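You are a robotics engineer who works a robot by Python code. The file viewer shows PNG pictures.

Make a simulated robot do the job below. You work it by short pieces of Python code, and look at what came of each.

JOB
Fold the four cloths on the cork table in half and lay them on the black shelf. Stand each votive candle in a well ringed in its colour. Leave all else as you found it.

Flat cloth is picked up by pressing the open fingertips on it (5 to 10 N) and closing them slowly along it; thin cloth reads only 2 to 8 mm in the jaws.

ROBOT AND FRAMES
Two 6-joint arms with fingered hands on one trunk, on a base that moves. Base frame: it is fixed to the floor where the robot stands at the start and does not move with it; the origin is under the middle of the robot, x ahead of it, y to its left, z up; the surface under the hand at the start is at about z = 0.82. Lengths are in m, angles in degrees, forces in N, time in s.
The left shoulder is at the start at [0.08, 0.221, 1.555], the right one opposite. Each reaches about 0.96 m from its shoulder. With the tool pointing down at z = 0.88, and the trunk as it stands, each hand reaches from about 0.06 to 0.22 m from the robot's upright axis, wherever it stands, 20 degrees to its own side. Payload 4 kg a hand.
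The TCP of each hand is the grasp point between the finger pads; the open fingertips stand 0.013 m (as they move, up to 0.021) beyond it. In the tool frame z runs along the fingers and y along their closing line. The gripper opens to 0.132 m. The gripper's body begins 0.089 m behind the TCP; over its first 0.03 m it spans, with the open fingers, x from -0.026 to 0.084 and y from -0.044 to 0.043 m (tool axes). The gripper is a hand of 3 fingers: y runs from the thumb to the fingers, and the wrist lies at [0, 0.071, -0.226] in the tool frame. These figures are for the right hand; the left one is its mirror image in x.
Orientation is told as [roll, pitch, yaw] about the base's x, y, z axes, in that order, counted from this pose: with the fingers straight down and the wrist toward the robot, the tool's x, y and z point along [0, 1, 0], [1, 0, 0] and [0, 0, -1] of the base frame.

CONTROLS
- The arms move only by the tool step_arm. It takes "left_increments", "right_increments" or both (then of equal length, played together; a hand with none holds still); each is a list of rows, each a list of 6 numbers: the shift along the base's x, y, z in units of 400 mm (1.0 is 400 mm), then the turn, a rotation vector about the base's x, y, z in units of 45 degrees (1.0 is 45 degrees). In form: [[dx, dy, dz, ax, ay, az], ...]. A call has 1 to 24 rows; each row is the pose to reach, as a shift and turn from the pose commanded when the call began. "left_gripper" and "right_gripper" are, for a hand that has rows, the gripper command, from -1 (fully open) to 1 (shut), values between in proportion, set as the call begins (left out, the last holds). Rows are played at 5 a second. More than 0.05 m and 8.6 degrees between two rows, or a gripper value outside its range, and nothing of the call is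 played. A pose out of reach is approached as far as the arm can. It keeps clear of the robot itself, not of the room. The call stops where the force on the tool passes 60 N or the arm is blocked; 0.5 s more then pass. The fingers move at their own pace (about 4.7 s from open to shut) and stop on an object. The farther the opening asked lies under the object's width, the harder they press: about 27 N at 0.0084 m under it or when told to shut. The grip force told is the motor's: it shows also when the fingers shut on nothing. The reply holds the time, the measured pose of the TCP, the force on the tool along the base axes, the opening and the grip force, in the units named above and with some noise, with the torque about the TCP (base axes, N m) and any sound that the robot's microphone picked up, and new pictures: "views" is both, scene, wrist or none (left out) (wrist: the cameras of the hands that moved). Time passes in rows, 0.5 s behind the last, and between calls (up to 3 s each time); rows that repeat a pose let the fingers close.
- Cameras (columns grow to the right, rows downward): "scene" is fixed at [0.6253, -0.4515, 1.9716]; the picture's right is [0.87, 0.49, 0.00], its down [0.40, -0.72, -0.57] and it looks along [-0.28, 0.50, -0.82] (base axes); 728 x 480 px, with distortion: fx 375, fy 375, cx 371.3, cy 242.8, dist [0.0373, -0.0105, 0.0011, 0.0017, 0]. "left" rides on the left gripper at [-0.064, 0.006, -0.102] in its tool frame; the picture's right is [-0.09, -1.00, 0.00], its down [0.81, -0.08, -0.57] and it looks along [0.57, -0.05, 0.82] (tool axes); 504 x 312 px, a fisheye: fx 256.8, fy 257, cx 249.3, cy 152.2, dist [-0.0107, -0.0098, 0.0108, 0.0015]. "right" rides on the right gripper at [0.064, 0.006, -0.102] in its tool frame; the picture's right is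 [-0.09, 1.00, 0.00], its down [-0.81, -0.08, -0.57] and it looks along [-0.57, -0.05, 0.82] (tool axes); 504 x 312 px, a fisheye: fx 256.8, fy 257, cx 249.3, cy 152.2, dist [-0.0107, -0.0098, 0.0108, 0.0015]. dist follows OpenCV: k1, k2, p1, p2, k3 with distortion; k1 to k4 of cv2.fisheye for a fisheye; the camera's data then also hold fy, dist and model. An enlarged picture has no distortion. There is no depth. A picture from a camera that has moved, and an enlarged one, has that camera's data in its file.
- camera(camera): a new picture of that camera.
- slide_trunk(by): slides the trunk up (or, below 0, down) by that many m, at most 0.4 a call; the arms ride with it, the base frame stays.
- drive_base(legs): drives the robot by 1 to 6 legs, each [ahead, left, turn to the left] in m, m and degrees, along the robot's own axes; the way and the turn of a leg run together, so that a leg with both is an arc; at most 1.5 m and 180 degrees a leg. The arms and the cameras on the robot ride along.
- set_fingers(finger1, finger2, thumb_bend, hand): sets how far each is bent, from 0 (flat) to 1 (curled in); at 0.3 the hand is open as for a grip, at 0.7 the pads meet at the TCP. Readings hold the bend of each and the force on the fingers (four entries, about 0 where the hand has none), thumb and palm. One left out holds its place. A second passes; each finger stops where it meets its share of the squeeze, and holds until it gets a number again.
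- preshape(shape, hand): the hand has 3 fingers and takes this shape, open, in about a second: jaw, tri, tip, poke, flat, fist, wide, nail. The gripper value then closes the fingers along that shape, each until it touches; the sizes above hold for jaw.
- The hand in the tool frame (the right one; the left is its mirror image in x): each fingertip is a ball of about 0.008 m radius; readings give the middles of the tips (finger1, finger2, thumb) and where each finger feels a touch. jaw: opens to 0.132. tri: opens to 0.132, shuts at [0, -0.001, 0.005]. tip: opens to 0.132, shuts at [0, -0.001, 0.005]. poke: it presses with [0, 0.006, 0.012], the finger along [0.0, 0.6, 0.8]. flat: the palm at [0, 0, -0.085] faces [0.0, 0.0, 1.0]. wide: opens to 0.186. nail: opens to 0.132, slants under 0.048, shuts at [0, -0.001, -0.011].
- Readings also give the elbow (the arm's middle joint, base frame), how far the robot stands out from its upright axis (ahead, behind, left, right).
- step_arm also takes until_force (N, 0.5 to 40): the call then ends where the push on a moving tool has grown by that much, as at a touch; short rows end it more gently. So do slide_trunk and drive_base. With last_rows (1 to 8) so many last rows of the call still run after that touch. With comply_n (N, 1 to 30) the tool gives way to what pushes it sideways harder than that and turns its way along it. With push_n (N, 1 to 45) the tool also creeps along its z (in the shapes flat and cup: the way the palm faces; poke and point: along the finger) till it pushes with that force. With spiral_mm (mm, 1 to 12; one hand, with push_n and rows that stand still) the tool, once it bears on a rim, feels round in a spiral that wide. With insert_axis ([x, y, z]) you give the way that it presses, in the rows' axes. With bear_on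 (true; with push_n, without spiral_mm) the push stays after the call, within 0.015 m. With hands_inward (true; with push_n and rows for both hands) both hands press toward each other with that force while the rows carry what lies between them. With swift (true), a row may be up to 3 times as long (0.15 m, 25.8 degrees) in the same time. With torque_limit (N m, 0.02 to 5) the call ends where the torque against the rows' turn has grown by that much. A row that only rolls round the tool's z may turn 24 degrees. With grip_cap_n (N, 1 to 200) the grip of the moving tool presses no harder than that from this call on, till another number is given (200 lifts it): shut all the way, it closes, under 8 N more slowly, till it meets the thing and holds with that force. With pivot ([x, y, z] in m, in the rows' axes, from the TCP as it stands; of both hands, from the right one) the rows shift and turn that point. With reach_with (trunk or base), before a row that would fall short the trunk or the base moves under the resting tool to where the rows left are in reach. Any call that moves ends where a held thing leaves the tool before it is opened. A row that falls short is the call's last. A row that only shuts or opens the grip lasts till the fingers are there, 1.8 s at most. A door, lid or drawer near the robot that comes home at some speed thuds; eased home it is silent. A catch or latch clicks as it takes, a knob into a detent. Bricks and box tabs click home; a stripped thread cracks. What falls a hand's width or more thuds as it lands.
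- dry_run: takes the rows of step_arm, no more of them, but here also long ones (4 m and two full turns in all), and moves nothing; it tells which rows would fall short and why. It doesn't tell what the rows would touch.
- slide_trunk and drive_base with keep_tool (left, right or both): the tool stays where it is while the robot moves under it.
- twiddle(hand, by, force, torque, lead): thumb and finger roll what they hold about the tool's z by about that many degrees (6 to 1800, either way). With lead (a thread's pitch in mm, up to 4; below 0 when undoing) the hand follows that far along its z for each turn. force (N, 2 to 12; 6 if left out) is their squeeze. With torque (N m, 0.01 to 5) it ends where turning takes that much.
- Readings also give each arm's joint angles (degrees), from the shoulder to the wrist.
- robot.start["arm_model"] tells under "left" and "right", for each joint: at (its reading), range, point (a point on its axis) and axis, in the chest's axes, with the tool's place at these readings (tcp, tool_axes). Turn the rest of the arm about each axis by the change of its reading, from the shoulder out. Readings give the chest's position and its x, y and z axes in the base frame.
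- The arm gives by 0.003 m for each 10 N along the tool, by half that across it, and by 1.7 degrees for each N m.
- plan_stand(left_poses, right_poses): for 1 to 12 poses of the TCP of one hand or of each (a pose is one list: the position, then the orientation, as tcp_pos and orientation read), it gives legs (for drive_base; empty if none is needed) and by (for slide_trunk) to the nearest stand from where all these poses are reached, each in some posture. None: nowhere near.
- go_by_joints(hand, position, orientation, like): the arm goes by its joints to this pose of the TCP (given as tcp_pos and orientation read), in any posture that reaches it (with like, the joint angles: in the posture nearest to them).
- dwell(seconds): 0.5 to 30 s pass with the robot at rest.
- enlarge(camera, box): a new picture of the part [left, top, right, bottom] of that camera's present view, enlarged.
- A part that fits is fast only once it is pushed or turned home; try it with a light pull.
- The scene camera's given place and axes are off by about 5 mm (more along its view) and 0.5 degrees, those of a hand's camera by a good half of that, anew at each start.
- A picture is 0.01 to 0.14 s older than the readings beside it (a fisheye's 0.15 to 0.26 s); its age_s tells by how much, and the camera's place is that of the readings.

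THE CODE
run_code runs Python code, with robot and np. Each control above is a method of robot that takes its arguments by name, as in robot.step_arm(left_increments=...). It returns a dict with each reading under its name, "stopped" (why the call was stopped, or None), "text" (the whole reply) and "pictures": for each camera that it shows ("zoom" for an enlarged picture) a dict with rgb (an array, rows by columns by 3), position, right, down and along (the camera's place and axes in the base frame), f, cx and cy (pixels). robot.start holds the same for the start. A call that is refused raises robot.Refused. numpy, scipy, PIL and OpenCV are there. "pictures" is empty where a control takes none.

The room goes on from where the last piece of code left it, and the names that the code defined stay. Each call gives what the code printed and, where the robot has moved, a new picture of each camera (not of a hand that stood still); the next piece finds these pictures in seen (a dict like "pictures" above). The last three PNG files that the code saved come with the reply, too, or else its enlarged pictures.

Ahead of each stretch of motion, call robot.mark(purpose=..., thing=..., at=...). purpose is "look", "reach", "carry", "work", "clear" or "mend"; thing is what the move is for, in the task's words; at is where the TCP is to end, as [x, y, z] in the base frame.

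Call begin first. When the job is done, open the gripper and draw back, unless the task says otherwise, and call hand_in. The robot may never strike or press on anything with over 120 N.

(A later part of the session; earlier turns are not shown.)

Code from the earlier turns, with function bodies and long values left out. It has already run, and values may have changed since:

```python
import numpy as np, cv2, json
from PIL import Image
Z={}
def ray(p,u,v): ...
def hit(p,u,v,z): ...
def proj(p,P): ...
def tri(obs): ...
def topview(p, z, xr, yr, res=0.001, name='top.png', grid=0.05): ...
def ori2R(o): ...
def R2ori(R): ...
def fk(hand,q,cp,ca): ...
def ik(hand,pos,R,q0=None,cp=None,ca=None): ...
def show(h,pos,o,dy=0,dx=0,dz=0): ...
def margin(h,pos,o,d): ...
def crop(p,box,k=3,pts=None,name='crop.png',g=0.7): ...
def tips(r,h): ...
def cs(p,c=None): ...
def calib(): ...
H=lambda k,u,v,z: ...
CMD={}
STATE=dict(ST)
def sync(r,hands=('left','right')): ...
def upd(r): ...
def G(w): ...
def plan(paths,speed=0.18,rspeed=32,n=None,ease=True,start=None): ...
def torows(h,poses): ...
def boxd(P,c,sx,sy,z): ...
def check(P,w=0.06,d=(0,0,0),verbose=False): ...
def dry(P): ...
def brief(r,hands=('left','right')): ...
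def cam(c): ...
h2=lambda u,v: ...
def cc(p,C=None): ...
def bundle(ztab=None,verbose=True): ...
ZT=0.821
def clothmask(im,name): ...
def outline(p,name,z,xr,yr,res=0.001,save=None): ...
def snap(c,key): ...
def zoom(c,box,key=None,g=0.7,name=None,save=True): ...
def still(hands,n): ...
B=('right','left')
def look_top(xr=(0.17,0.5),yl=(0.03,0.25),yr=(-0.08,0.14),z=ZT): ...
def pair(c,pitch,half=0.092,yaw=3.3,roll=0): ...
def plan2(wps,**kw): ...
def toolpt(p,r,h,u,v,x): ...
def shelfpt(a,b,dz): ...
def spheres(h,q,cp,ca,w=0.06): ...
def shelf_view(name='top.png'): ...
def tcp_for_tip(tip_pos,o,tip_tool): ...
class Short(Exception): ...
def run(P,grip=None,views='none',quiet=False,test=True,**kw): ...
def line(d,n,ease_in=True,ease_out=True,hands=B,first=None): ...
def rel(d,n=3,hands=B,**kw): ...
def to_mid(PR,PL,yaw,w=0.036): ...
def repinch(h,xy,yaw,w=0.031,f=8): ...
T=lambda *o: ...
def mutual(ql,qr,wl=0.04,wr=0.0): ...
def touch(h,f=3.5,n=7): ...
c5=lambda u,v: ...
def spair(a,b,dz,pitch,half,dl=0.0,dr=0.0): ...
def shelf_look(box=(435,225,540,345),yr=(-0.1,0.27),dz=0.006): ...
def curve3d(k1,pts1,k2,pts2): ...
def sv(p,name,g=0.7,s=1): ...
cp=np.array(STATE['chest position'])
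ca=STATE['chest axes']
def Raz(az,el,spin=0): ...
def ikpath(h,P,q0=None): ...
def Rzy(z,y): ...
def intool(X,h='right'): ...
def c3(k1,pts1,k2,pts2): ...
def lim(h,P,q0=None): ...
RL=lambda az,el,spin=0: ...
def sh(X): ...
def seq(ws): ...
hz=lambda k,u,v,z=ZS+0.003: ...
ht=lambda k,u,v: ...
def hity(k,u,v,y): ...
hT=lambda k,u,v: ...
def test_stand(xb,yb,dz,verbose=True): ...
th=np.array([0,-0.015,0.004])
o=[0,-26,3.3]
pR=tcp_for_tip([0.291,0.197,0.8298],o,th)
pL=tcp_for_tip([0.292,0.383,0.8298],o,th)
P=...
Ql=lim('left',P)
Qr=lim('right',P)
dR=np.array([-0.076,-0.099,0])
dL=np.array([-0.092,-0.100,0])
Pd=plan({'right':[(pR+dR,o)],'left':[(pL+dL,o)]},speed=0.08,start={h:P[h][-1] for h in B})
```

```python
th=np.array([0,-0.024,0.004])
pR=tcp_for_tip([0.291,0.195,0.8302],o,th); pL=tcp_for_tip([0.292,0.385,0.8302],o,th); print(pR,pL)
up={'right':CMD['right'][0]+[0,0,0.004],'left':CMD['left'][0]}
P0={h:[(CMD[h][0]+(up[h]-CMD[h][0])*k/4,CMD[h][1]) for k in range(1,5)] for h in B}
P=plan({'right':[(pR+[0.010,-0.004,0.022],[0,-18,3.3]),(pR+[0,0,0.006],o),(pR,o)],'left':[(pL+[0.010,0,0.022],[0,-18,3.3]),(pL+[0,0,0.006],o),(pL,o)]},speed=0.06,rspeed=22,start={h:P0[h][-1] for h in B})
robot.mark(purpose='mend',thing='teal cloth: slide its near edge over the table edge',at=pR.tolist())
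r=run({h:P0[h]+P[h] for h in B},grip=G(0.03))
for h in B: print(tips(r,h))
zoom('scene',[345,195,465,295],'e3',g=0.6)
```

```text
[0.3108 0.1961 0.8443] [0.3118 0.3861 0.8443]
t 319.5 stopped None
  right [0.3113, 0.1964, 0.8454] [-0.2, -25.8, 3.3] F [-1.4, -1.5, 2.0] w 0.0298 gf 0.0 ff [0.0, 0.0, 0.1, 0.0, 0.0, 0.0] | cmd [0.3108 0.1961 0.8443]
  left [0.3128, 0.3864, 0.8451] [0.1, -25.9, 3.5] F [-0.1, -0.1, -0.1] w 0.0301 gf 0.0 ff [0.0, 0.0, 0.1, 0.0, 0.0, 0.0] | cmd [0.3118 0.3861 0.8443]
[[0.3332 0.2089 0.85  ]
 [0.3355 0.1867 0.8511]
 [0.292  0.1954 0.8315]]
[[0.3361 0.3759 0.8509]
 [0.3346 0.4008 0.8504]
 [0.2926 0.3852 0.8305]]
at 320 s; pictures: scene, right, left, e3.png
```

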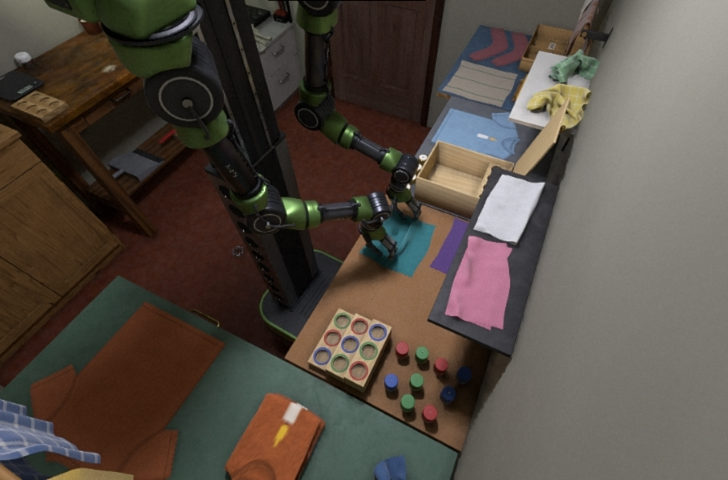

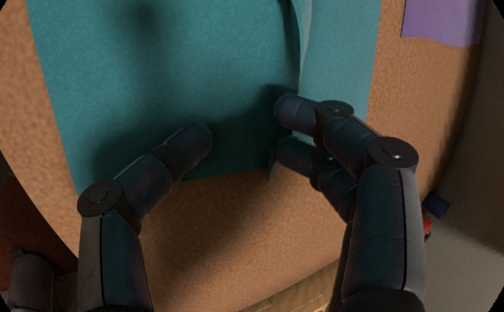

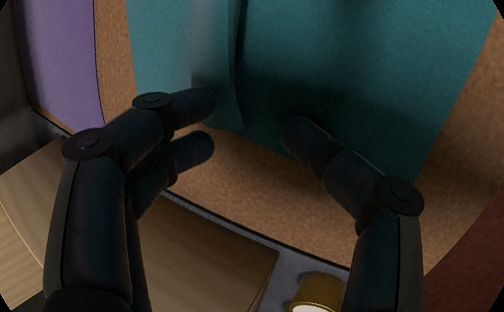

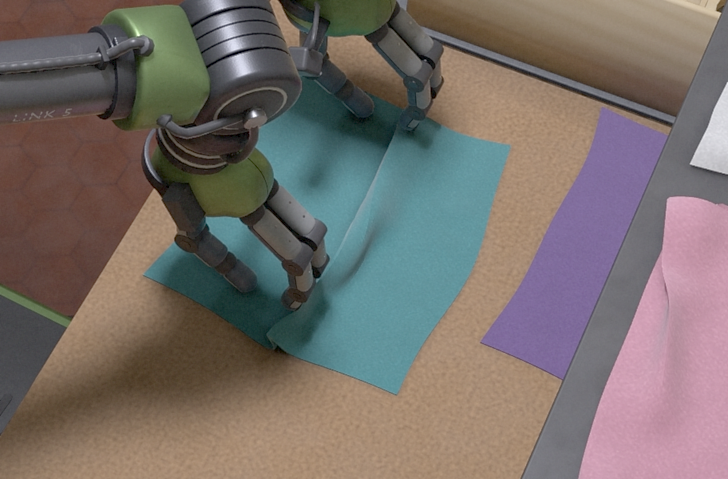

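```python
Z['sl']=dict(seen['left'],cam='left'); Z['sr']=dict(seen['right'],cam='right')
print('near corners',ht('e3',144,275),ht('sl',417,181),'near edge',ht('sr',27,0),ht('sr',55,120),ht('sl',495,5),ht('sl',455,95),'far',ht('e3',397,394),ht('e3',511,146))
r=run({'left':[(CMD['left'][0]-[0,0,0.002],CMD['left'][1])]}); print(tips(r,'left')[2])
```

```text
near corners [0.2201 0.1659 0.823 ] [0.2274 0.3871 0.823 ] near edge [0.2284 0.2792 0.823 ] [0.227  0.2225 0.823 ] [0.2284 0.2961 0.823 ] [0.2315 0.3402 0.823 ] far [0.432  0.1674 0.823 ] [0.4124 0.4138 0.823 ]
t 320.0 stopped None
  left [0.312, 0.3863, 0.8442] [0.1, -25.9, 3.5] F [-0.5, 0.4, 1.9] w 0.0301 gf 0.0 ff [0.1, 0.0, 0.0, 0.0, 0.0, 0.1] | cmd [0.3118 0.3861 0.8423]
[0.2933 0.3853 0.8313]
at 320 s; pictures: scene
```

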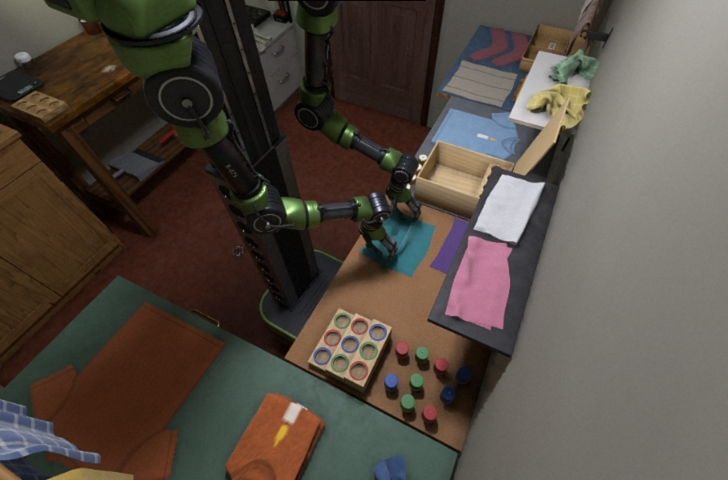

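```python
dR=np.array([-0.075,-0.099,-0.0007]); dL=np.array([-0.092,-0.100,-0.0007])
robot.mark(purpose='work',thing='teal cloth: slide its near edge over the table edge',at=(CMD['right'][0]+dR).tolist())
r=run(line({'right':dR,'left':dL},10))
for h in B: print(tips(r,h)[2])
zoom('scene',[335,205,455,310],'e3',g=0.6)
```

```text
t 322.6 stopped None
  right [0.2361, 0.0974, 0.8447] [-0.2, -25.7, 3.3] F [1.1, 0.3, 3.2] w 0.0299 gf 0.1 ff [0.1, 0.0, 0.1, 0.1, 0.0, 0.1] | cmd [0.2358 0.0971 0.8436]
  left [0.2207, 0.287, 0.8443] [0.3, -26.0, 3.3] F [2.3, 4.7, 7.1] w 0.0304 gf 0.2 ff [0.1, 0.0, 0.0, 0.1, 0.0, 0.0] | cmd [0.2198 0.2861 0.8416]
[0.2167 0.0964 0.8308]
[0.2007 0.2855 0.8301]
at 323 s; pictures: scene, right, left, e3.png
```

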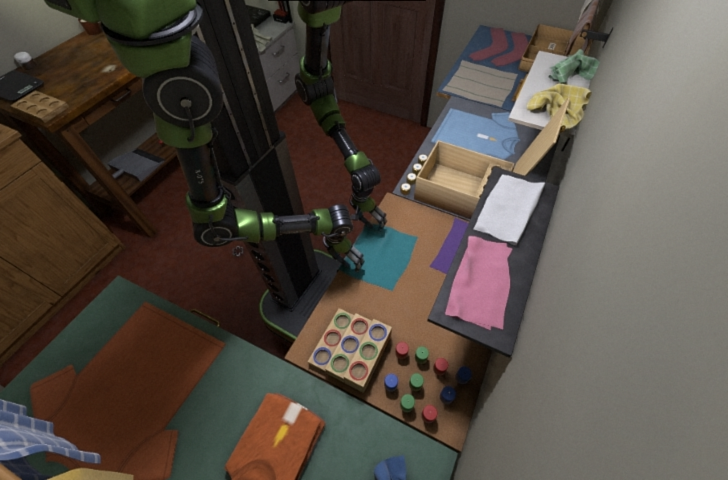

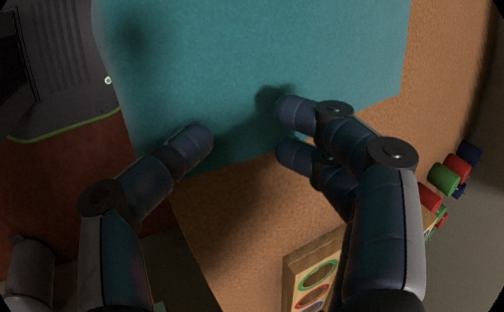

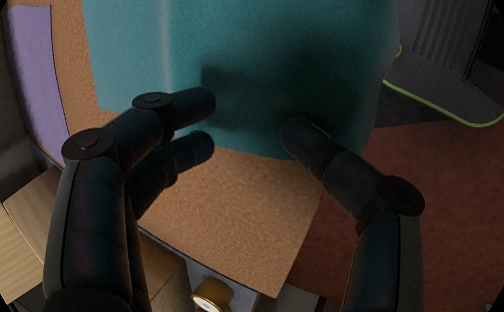

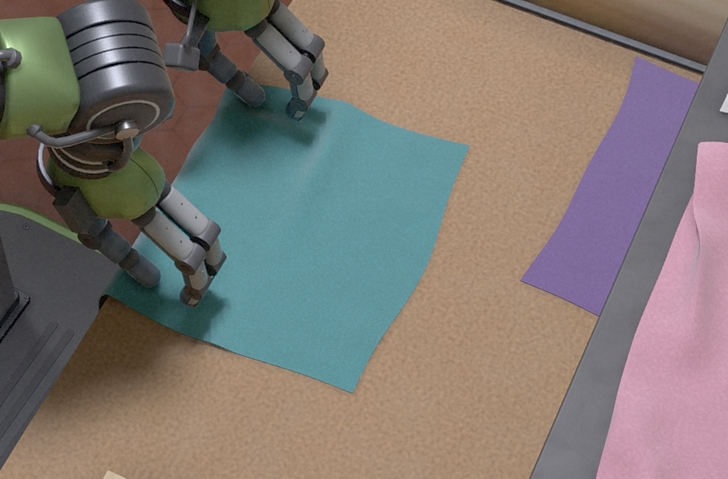

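```python
zoom('scene',[330,260,365,295],'e4',g=0.55)
zoom('right',[60,40,200,220],'e5',g=0.5)
zoom('left',[300,40,440,220],'e6',g=0.45)
print('far corners',ht('e3',353,393),ht('e3',469,146))
```

```text
far corners [0.3985 0.0873 0.823 ] [0.3769 0.3325 0.823 ]
at 324 s; pictures: e4.png, e5.png, e6.png
```

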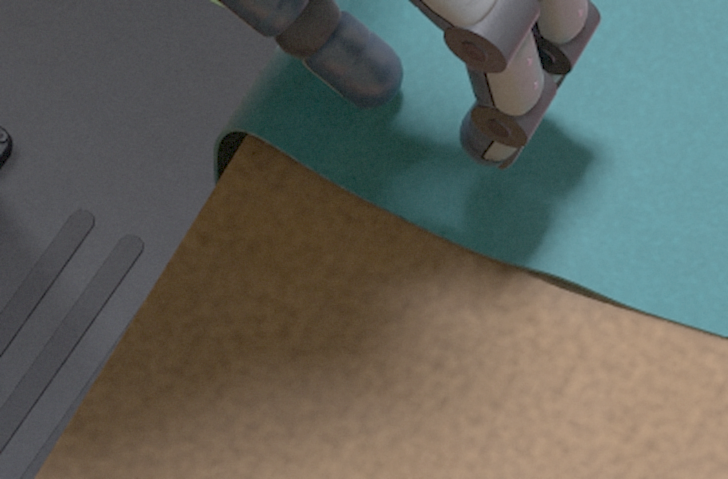

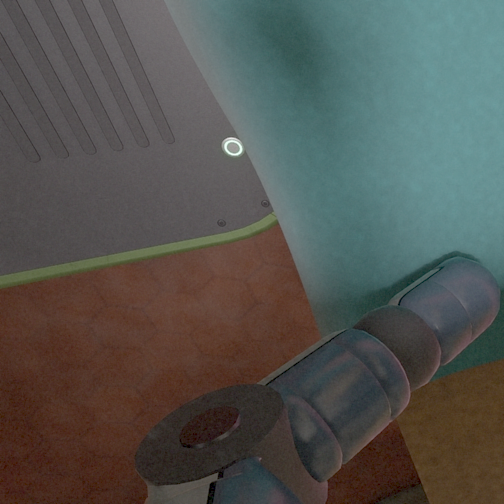

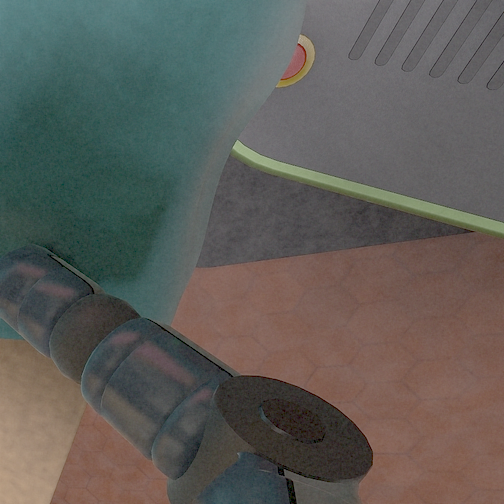

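```python
r=run(line({'right':[0.0165,0,0.0003],'left':[0.019,0,0.001]},4))
zoom('scene',[330,260,365,295],'e4',g=0.55)
zoom('scene',[335,205,455,310],'e3',g=0.6)
zoom('left',[300,40,440,220],'e6',g=0.45)
```

```text
t 324.9 stopped None
  right [0.2493, 0.0954, 0.8456] [-0.3, -25.3, 3.3] F [-3.4, -1.2, 3.9] w 0.0313 gf 0.0 ff [0.0, 0.1, 0.0, 0.0, 1.5, 0.0] | cmd [0.2523 0.0971 0.8439]
  left [0.2315, 0.2866, 0.8471] [0.4, -24.4, 3.3] F [-12.7, 0.9, 19.2] w 0.0338 gf 0.1 ff [0.0, 0.1, 0.0, 0.0, 0.0, 0.0] | cmd [0.2388 0.2861 0.8426]
at 326 s; pictures: scene, right, left, e4.png, e3.png, e6.png
```

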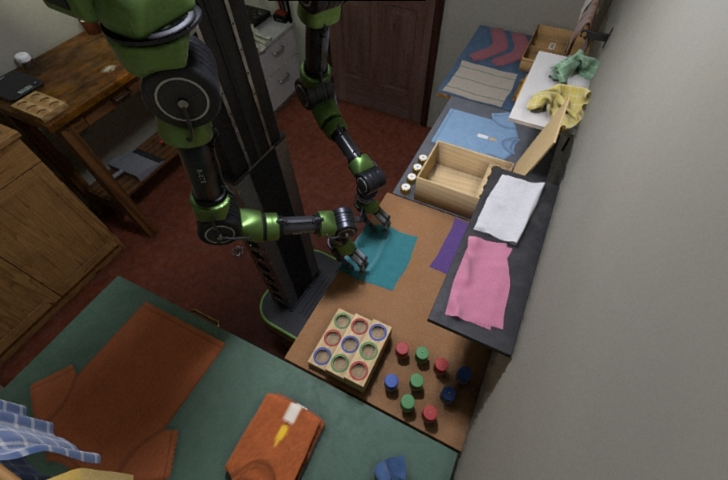

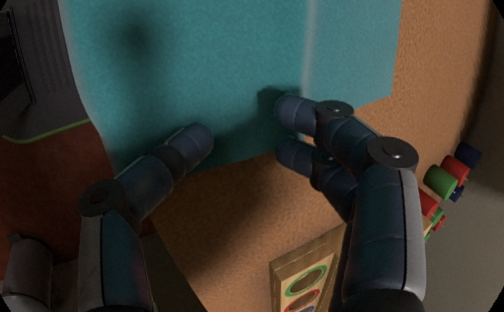

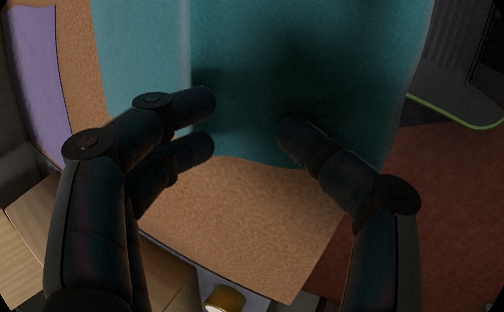

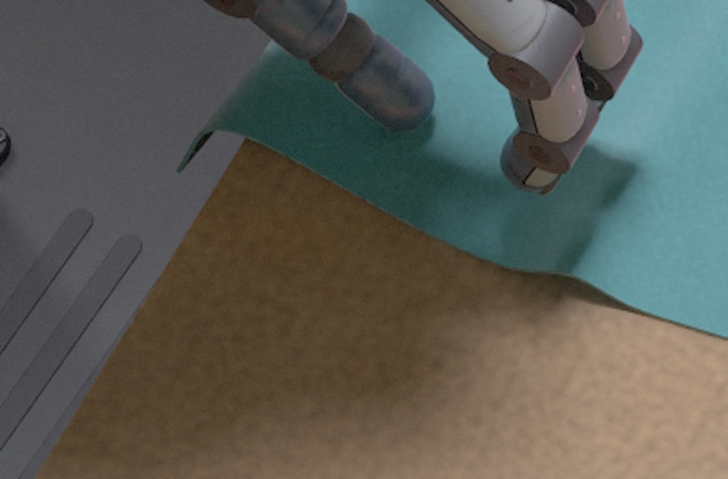

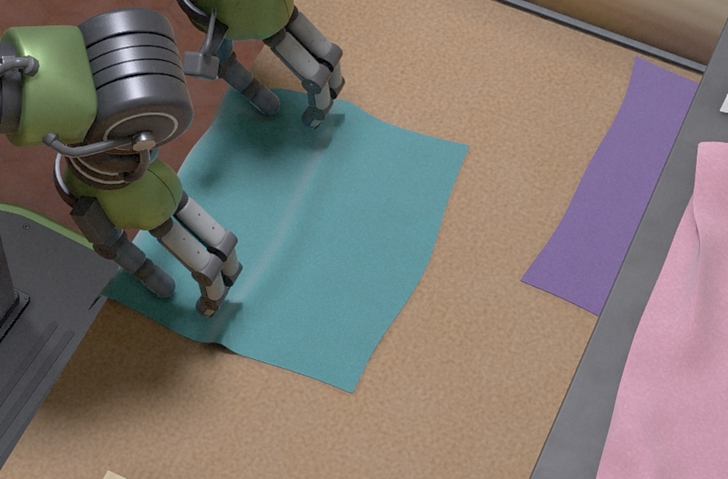

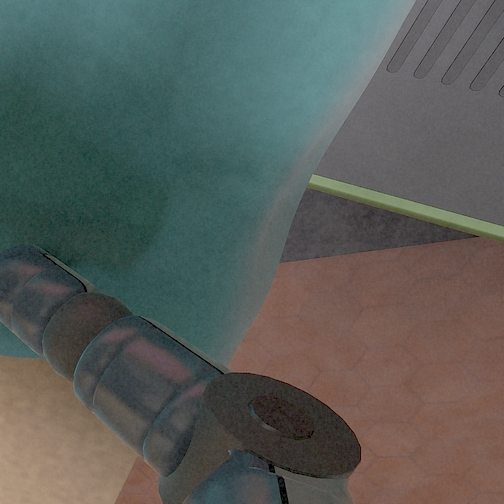

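```python
r=run({'left':[(CMD['left'][0]+[0,0,0.002],CMD['left'][1]),(CMD['left'][0]+[0,0,0.0028],CMD['left'][1])],'right':[(CMD['right'][0]+[0.001,0,0.0006],CMD['right'][1]),(CMD['right'][0]+[0.003,0,0.0009],CMD['right'][1])]})
for h in B: print(tips(r,h)[2])
zoom('scene',[330,260,365,295],'e4',g=0.55)
zoom('scene',[335,205,455,310],'e3',g=0.6)
zoom('left',[300,40,440,220],'e6',g=0.45)
```

```text
t 327.7 stopped None
  left [0.2402, 0.2863, 0.8459] [0.1, -25.9, 3.5] F [-0.4, -0.1, -0.7] w 0.0304 gf 0.0 ff [0.1, 0.0, 0.1, 0.0, 0.0, 0.0] | cmd [0.2388 0.2861 0.8454]
  right [0.2556, 0.0973, 0.8451] [0.0, -25.9, 3.2] F [-2.5, -1.3, 1.2] w 0.0304 gf 0.1 ff [0.0, 0.1, 0.0, 0.0, 0.0, 0.0] | cmd [0.2553 0.0971 0.8448]
[0.2363 0.0959 0.8314]
[0.2202 0.2849 0.8317]
at 328 s; pictures: scene, right, e4.png, e3.png, e6.png
```

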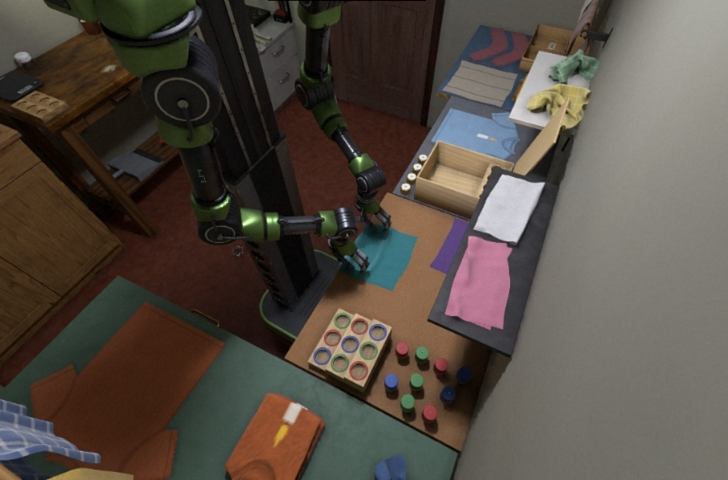

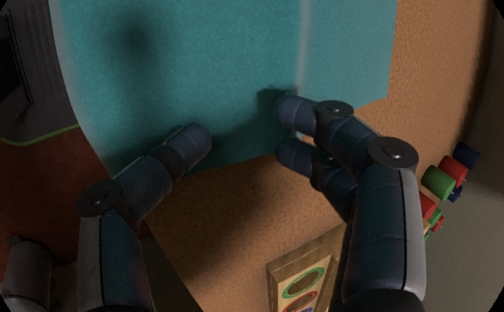

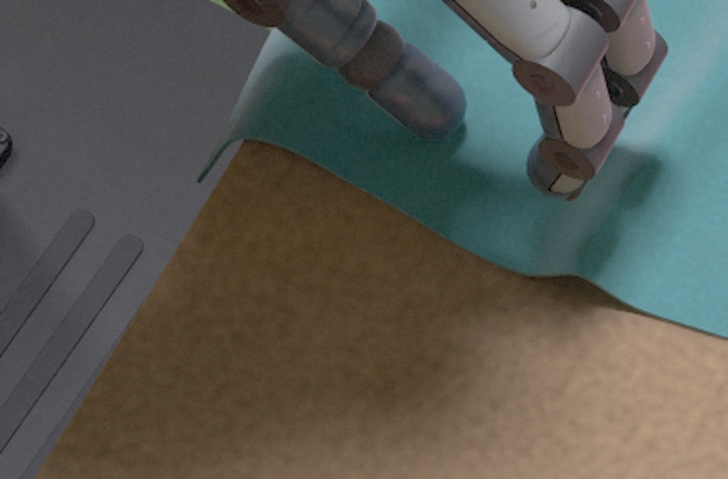

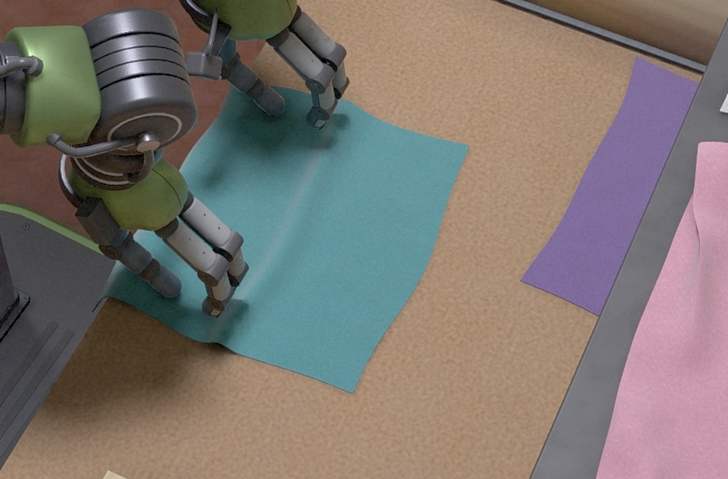

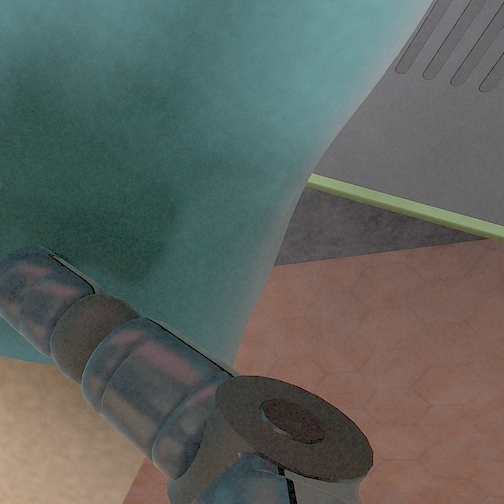

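```python
e=ht('e4',245,138); print('on table edge',e,hT('e4',245,140))
for p in [(232,140),(218,152),(199,181)]: print(p,hity('e4',*p,e[1]-0.0005))
Z['sr']=dict(seen['right'],cam='right')
print('silhouette R',[ht('sr',*p) for p in [(50,0),(62,70),(85,135),(110,175)]])
print('silhouette L',[ht('e6',*p) for p in [(432,0),(370,90),(312,170),(270,275),(237,365)]])
```

```text
on table edge [0.1957 0.0675 0.823 ] [0.1953 0.0679 0.821 ]
(232, 140) [0.1918 0.067  0.8195]
(218, 152) [0.1865 0.067  0.8088]
(199, 181) [0.1785 0.067  0.7867]
silhouette R [array([0.1834, 0.1764, 0.823 ]), array([0.1824, 0.1447, 0.823 ]), array([0.1837, 0.1114, 0.823 ]), array([0.1883, 0.0857, 0.823 ])]
silhouette L [array([0.1787, 0.2224, 0.823 ]), array([0.1794, 0.235 , 0.823 ]), array([0.1806, 0.2486, 0.823 ]), array([0.1773, 0.2688, 0.823 ]), array([0.1732, 0.2902, 0.823 ])]
at 328 s; pictures: none, as the robot has not moved
```

```python
for xb in (-0.19,-0.24):
  for dz in (-0.1,-0.2,-0.3):
    for yi in (0,15):
        d=np.array([xb+0.038,0,dz]); s='%.2f %.1f %d'%(xb,dz,yi)
        for x in (0.125,0.172):
          for h,y,sg in (('right',0.083,1),('left',0.297,-1)):
            q,e,ea=ik(h,np.array([x,y,0.82]),ori2R([0,-95,3.3+sg*yi]),[-30,-30,0,100,-20,-30,30],cp+d,ca); s+=' | %s %s %.3f'%(h[0],q[[0,1,3,4,5,6]].round(0).astype(int),e)
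        print(s)
```

```text
-0.19 -0.1 0 | r [-89 -17  64 -65 -65 125] 0.000 | l [-80 -26  69 -69 -60 130] 0.000 | r [-72 -15  63 -74 -53 120] 0.000 | l [-50 -24  68 -87 -41 123] 0.000
-0.19 -0.1 15 | r [-82 -24  68 101  49 -57] 0.000 | l [-31 -31  70  47  21 -33] 0.000 | r [-57 -22  67 -95 -32 120] 0.000 | l [-10 -27  69  -8  13   7] 0.000
-0.19 -0.2 0 | r [-88 -27  92 -59 -73 109] 0.000 | l [-79 -38  96 -62 -67 113] 0.000 | r [-72 -26  92 -63 -60 100] 0.000 | l [-50 -35  96 -69 -44  99] 0.000
-0.19 -0.2 15 | r [-82 -35  96 -67 -54 103] 0.000 | l [-29 -43  97  89  14 -78] 0.000 | r [-57 -33  95 -69 -34  90] 0.000 | l [-10 -38  96  39  -4 -40] 0.000
-0.19 -0.3 0 | r [-88 -33 113 -56 -81  95] 0.000 | l [-79 -46 118 -58 -73 101] 0.000 | r [-72 -32 113 -56 -67  85] 0.000 | l [-49 -43 117 -57 -50  81] 0.000
-0.19 -0.3 15 | r [-81 -42 117 -58 -60  88] 0.000 | l [-27 -52 119 -46 -17  54] 0.000 | r [-57 -40 116 -52 -41  69] 0.000 | l [ -9 -46 118  10 -17 -11] 0.000
-0.24 -0.1 0 | r [-71 -15  63 -74 -52 120] 0.000 | l [-49 -24  68 -88 -40 122] 0.000 | r [-57 -13  61 -81 -43 116] 0.000 | l [-33 -19  65 -96 -29 120] 0.000
-0.24 -0.1 15 | r [-56 -22  67 -96 -31 120] 0.000 | l [-10 -26  69 -10  13   8] 0.000 | r [ -40  -18   65 -108  -19  122] 0.000 | l [ -6 -21  66 -29  11  25] 0.000
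-0.24 -0.2 0 | r [-71 -26  91 -63 -59 100] 0.000 | l [-48 -35  95 -69 -43  98] 0.000 | r [-57 -23  90 -64 -48  91] 0.000 | l [-33 -30  94 -67 -31  85] 0.000
-0.24 -0.2 15 | r [-56 -33  95 -68 -33  89] 0.000 | l [ -9 -38  96  41  -4 -42] 0.000 | r [-40 -29  93 -60 -21  71] 0.000 | l [ -6 -32  94  39  -9 -42] 0.000
-0.24 -0.3 0 | r [-71 -32 113 -56 -67  85] 0.000 | l [-48 -42 117 -57 -49  80] 0.000 | r [-57 -29 111 -53 -56  74] 0.000 | l [-32 -37 115 -49 -39  63] 0.000
-0.24 -0.3 15 | r [-56 -40 116 -51 -40  68] 0.000 | l [ -9 -46 118  11 -17 -12] 0.000 | r [-40 -35 114 -37 -32  46] 0.000 | l [ -5 -39 116  16 -22 -18] 0.000
at 328 s; pictures: none, as the robot has not moved
```

```python
p=snap('scene','s0')
for nm,uv in [('bench leg',(152,235)),('cabinet corner',(122,246)),('cabinet',(60,310)),('drawers',(300,90)),('drawers2',(275,112)),('bench rail',(185,150)),('thing',(237,251))]:
    print(nm,hit(cc(p),*uv,0.0).round(2))
print('green table corner',hit(cc(p),119,276,0.82).round(2),hit(cc(p),287,358,0.82).round(2))
c=np.array([[-0.24+0.3*np.cos(t),0.149+0.3*np.sin(t),0.05] for t in np.linspace(0,2*np.pi,60)])
from PIL import ImageDraw
im=Image.fromarray(p['rgb']).resize((1456,960)); d=ImageDraw.Draw(im); d.line([tuple(2*x) for x in proj(cc(p),c)],fill=(255,255,0),width=2); im.save('a.png')
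```

```text
bench leg [-1.29  0.08  0.  ]
cabinet corner [-1.39 -0.07 -0.  ]
cabinet [-1.34 -0.54 -0.  ]
drawers [-1.38  1.81  0.  ]
drawers2 [-1.38  1.46  0.  ]
bench rail [-1.69  0.76  0.  ]
thing [-0.74  0.25  0.  ]
green table corner [-0.46 -0.32  0.82] [ 0.22 -0.27  0.82]
at 328 s; pictures: a.png
```

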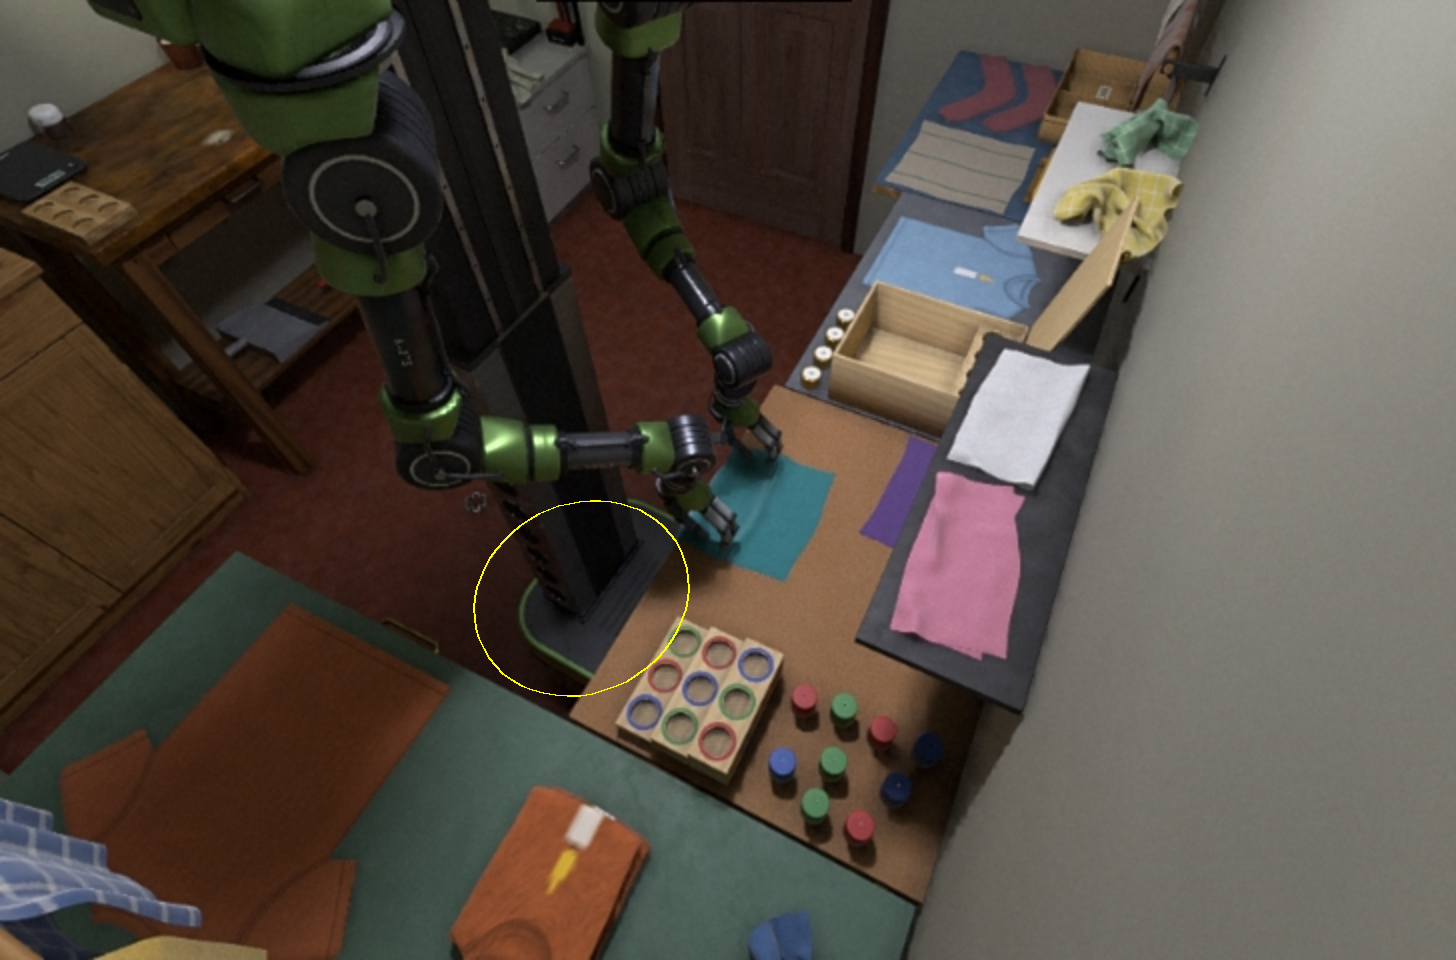

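```python
robot.mark(purpose='reach',thing='teal cloth: its two near corners',at=[0.125,0.083,0.82])
P=plan({'right':[(CMD['right'][0]+[0,0,0.012],[0,-27,3.3]),([0.285,0.085,0.90],[0,-48,3.3])],'left':[(CMD['left'][0]+[0,0,0.012],[0,-27,3.3]),([0.272,0.296,0.90],[0,-48,3.3])]},speed=0.12,rspeed=32)
lim('left',P); lim('right',P)
r=run(P)
r=robot.drive_base(legs=[[-0.2,0,0]]); upd(r); sync(r); print(r['stopped'],r['robot x, y, heading'],r['left_tcp_pos'],r['right_tcp_pos'])
r=robot.slide_trunk(by=-0.11); upd(r); sync(r); print(r['stopped'],r['chest position'],r['left_tcp_pos'],r['right_tcp_pos'])
cp=np.array(STATE['chest position']); ca=STATE['chest axes']
P=plan({'right':[([0.115,0.083,0.82],[0,-95,3.3])],'left':[([0.103,0.297,0.82],[0,-95,3.3])]},rspeed=30); lim('left',P); lim('right',P)
print(robot.dry_run(**{h+'_increments':torows(h,p[:24]) for h,p in P.items()})['text'])
```

```text
left err 0.0 elbow 96.0 103.0 q5 -81.0 -61.0 q4 -5.0 7.0 maxstep 6.0 end [-31. -34.   0. 102.  -5. -61.  36.]
right err 0.0 elbow 91.0 99.0 q5 -84.0 -70.0 q4 -7.0 9.0 maxstep 5.0 end [-55. -24.   0.  98.  -7. -70.  54.]
t 329.4 stopped None
  right [0.2856, 0.0847, 0.9003] [0.2, -48.0, 2.9] F [-2.3, -1.6, 0.4] w 0.0304 gf 0.0 ff [0.0, 0.0, 0.1, 0.1, 0.0, 0.0] | cmd [0.285 0.085 0.9  ]
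  left [0.2731, 0.2962, 0.9002] [-0.2, -48.1, 3.8] F [-1.2, 0.2, -1.1] w 0.0304 gf 0.1 ff [0.1, 0.1, 0.0, 0.0, 0.0, 0.0] | cmd [0.272 0.296 0.9  ]
None [-0.2443, 0.1452, -0.1] [0.0711, 0.2962, 0.9008] [0.0833, 0.0843, 0.9012]
None [-0.2401, 0.1243, 1.4764] [0.0722, 0.2955, 0.7915] [0.084, 0.0844, 0.7922]
left err 0.0 elbow 72.0 101.0 q5 -59.0 -41.0 q4 -80.0 -6.0 maxstep 13.0 end [-58. -26.   0.  72. -80. -46. 122.]
right err 0.0 elbow 67.0 98.0 q5 -69.0 -54.0 q4 -71.0 -9.0 maxstep 9.0 end [-73. -17.   0.  67. -71. -55. 118.]
every row is in reach
left fingertips at the last pose, as now bent (base frame): [[0.107, 0.285, 0.842], [0.106, 0.309, 0.842], [0.109, 0.298, 0.795]]
right fingertips at the last pose, as now bent (base frame): [[0.117, 0.096, 0.842], [0.119, 0.072, 0.842], [0.121, 0.084, 0.794]]
at 334 s; pictures: scene, right, left
```

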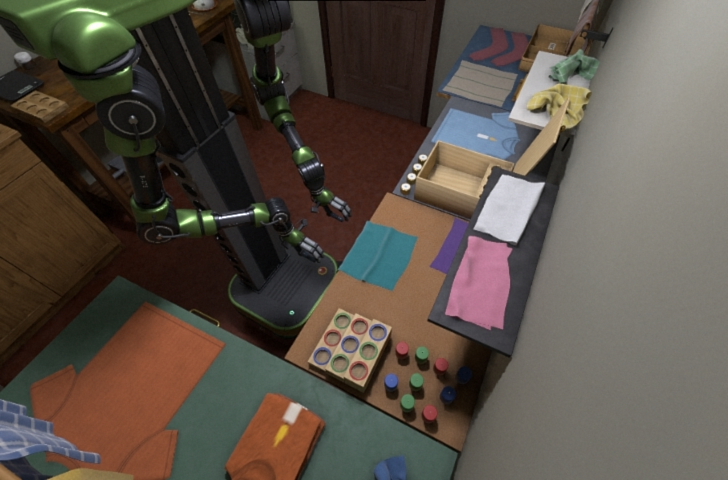

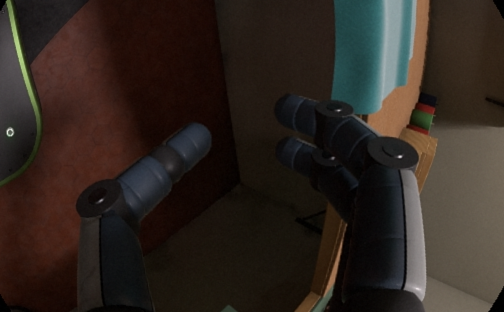

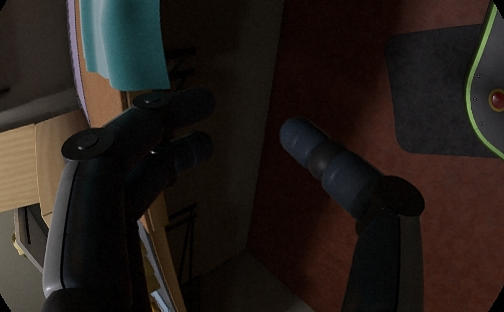

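```python
zoom('right',[300,0,440,150],'f1',g=0.55,save=False); zoom('left',[60,0,210,150],'f2',g=0.5,save=False)
r=run(P,grip=G(0.055))
zoom('right',[170,0,340,170],'f3',g=0.55,save=False); zoom('left',[160,0,330,170],'f4',g=0.5,save=False)
def mont(keys,name,g=0.55):
    ims=[((Z[k]['rgb']/255.)**g*255).astype(np.uint8) for k in keys]; H=max(i.shape[0] for i in ims)
    Image.fromarray(np.hstack([np.pad(i,((0,H-i.shape[0]),(0,0),(0,0))) for i in ims])).save(name)
mont(['f1','f3'],'a.png'); mont(['f2','f4'],'b.png',0.45)
zoom('scene',[330,210,430,300],'f5',g=0.6)
```

```text
t 336.3 stopped None
  right [0.1146, 0.0841, 0.819] [178.8, -85.0, -175.7] F [-5.5, -0.2, -0.7] w 0.0547 gf 0.1 ff [0.1, 0.0, 0.0, 0.1, 0.0, 0.1] | cmd [0.115 0.083 0.82 ]
  left [0.1025, 0.2976, 0.8189] [-179.9, -85.4, -177.3] F [-2.0, 0.9, -1.5] w 0.0549 gf 0.1 ff [0.0, 0.0, 0.1, 0.0, 0.0, 0.1] | cmd [0.103 0.297 0.82 ]
at 336 s; pictures: scene, right, left, a.png, b.png, f5.png
```

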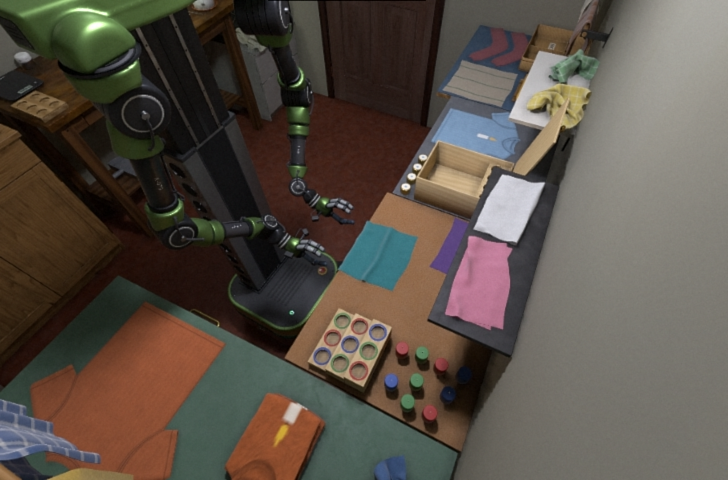

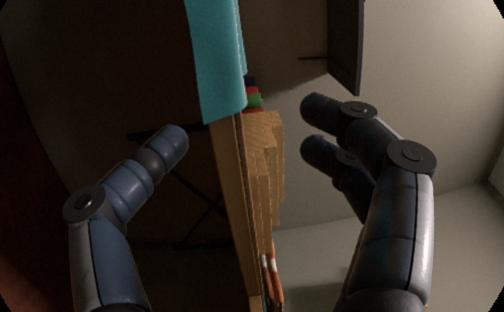

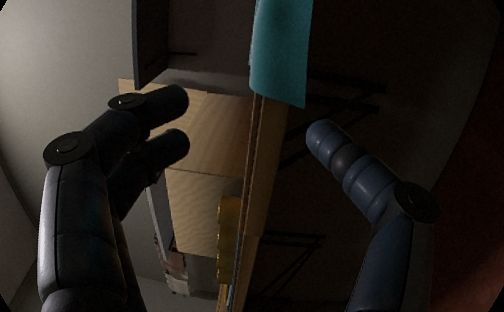

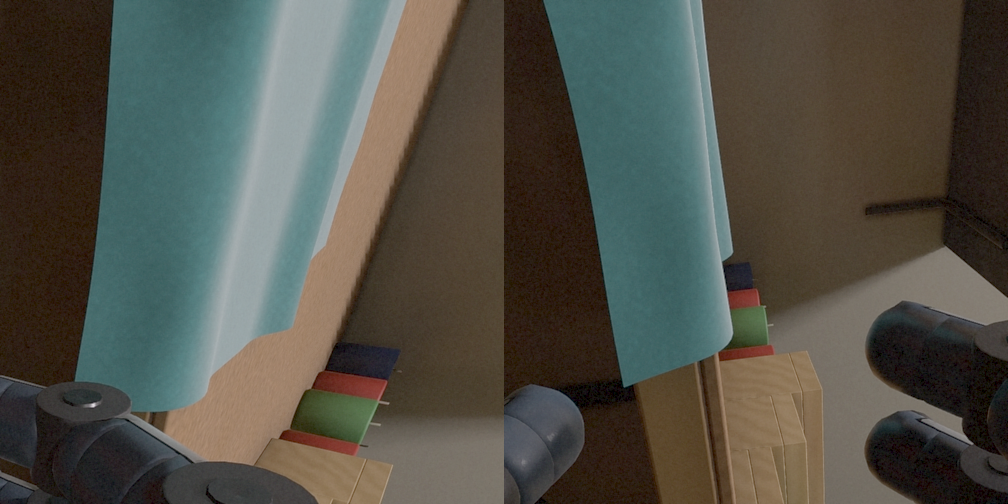

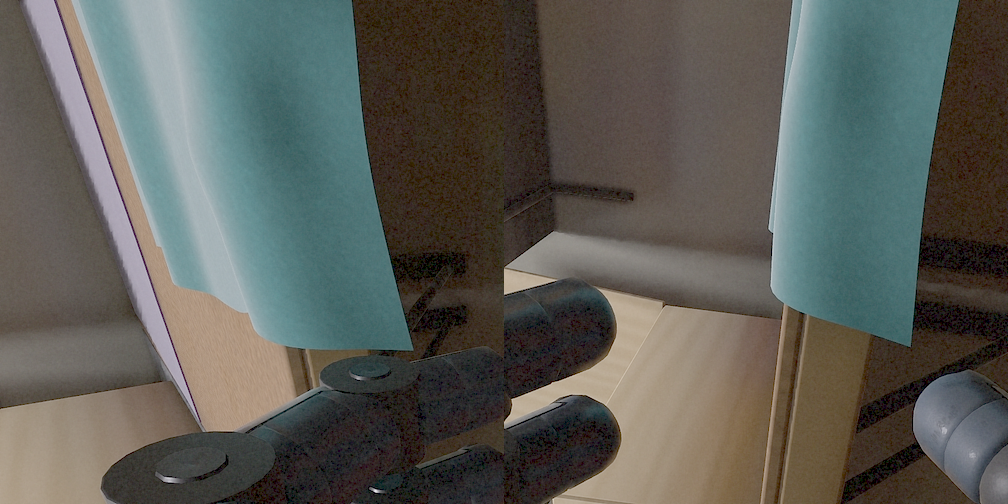

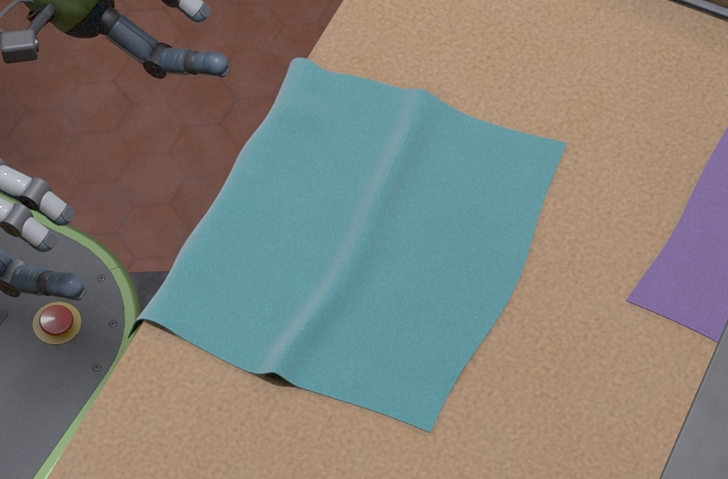

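```python
print('L corner',T(('f2',412,350),('f4',406,346)))
print('L side edge',c3('f4',[(406,346),(370,338),(330,322),(295,311),(275,300)],'f2',[(412,350),(360,349),(310,349),(275,345),(258,333),(250,315),(215,297)]))
print('L free edge',c3('f4',[(412,280),(420,180),(435,100),(455,10)],'f2',[(412,350),(395,280),(372,180),(360,90),(353,0),(348,-100),(345,-200)]))
print('R corner',T(('f3',120,386),('f5',134,337)))
print('R bend',T(('f3',227,338),('f5',146,319)))
print('R free edge',c3('f3',[(120,386),(105,280),(88,180),(65,80)],'f1',[(72,420),(77,380),(90,280),(100,160),(112,0),(125,-150)]))
print('R side edge',c3('f3',[(180,365),(210,354),(225,344)],'f1',[(72,420),(135,412),(170,411),(195,403),(208,385),(212,372)]))
# told fingertips against the scene picture
for h in B: print(h,proj(cc(Z['f5']),tips(r,h)).round(0).tolist())
print('table edge',hT('f5',95,400),hT('f5',48,479),hT('f5',325,30))
```

```text
L corner (array([0.1641, 0.3114, 0.784 ]), [4.5922804353672527e-05, 4.592280435371018e-05])
L side edge [[0.1667 0.3126 0.7835]
 [0.1494 0.3031 0.7959]
 [0.1678 0.309  0.8049]
 [0.1689 0.3076 0.8147]
 [0.1778 0.3091 0.8207]]
L free edge [[0.1661 0.2938 0.7863]
 [0.1666 0.2704 0.79  ]
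 [0.1705 0.2544 0.7901]
 [0.1719 0.238  0.79  ]]
R corner (array([0.1847, 0.0651, 0.7927]), [0.0014338829187550384, 0.0014338829187550684])
R bend (array([0.1973, 0.0684, 0.8255]), [0.0009810860137199895, 0.0009810860137200246])
R free edge [[0.1796 0.0659 0.793 ]
 [0.1727 0.0985 0.7961]
 [0.1676 0.1226 0.7977]
 [0.1658 0.1421 0.7974]]
R side edge [[0.2019 0.0605 0.8099]
 [0.1931 0.0666 0.82  ]
 [0.1893 0.0708 0.8248]]
right [[63.0, 213.0], [45.0, 240.0], [71.0, 285.0]]
left [[197.0, 12.0], [213.0, -10.0], [217.0, 65.0]]
table edge [0.1989 0.0024 0.821 ] [ 0.2036 -0.059   0.821 ] [0.1795 0.3394 0.821 ]
at 336 s; pictures: none, as the robot has not moved
```

```python
o=[0,-95,3.3]
P=plan({'right':[([0.15,0.083,0.8175],o),([0.1765,0.0835,0.817],o)],'left':[([0.138,0.2945,0.808],o),([0.1675,0.294,0.807],o)]},speed=0.07)
robot.mark(purpose='reach',thing='teal cloth: its two near corners',at=[0.1765,0.0835,0.817])
r=run(P)
for h in B: print(tips(r,h))
zoom('right',[130,30,330,200],'f3',save=False); zoom('left',[170,30,370,200],'f4',save=False); mont(['f3','f4'],'a.png',0.5)
zoom('scene',[325,255,365,295],'f5',g=0.6)
```

```text
t 338.9 stopped None
  right [0.1771, 0.0838, 0.8157] [178.9, -85.0, -175.8] F [-5.7, -0.5, -0.1] w 0.0547 gf 0.0 ff [0.0, 0.0, 0.0, 0.1, 0.0, 0.0] | cmd [0.1765 0.0835 0.817 ]
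  left [0.1679, 0.2949, 0.806] [176.3, -85.2, -172.9] F [-1.8, 1.5, -1.6] w 0.0549 gf 0.2 ff [0.0, 0.1, 0.0, 0.1, 0.0, 0.0] | cmd [0.1675 0.294  0.807 ]
[[0.1786 0.0961 0.8505]
 [0.1805 0.0715 0.8523]
 [0.1845 0.0837 0.78  ]]
[[0.1704 0.2832 0.8416]
 [0.1691 0.3065 0.8408]
 [0.1757 0.2954 0.7689]]
at 339 s; pictures: scene, right, left, a.png, f5.png
```

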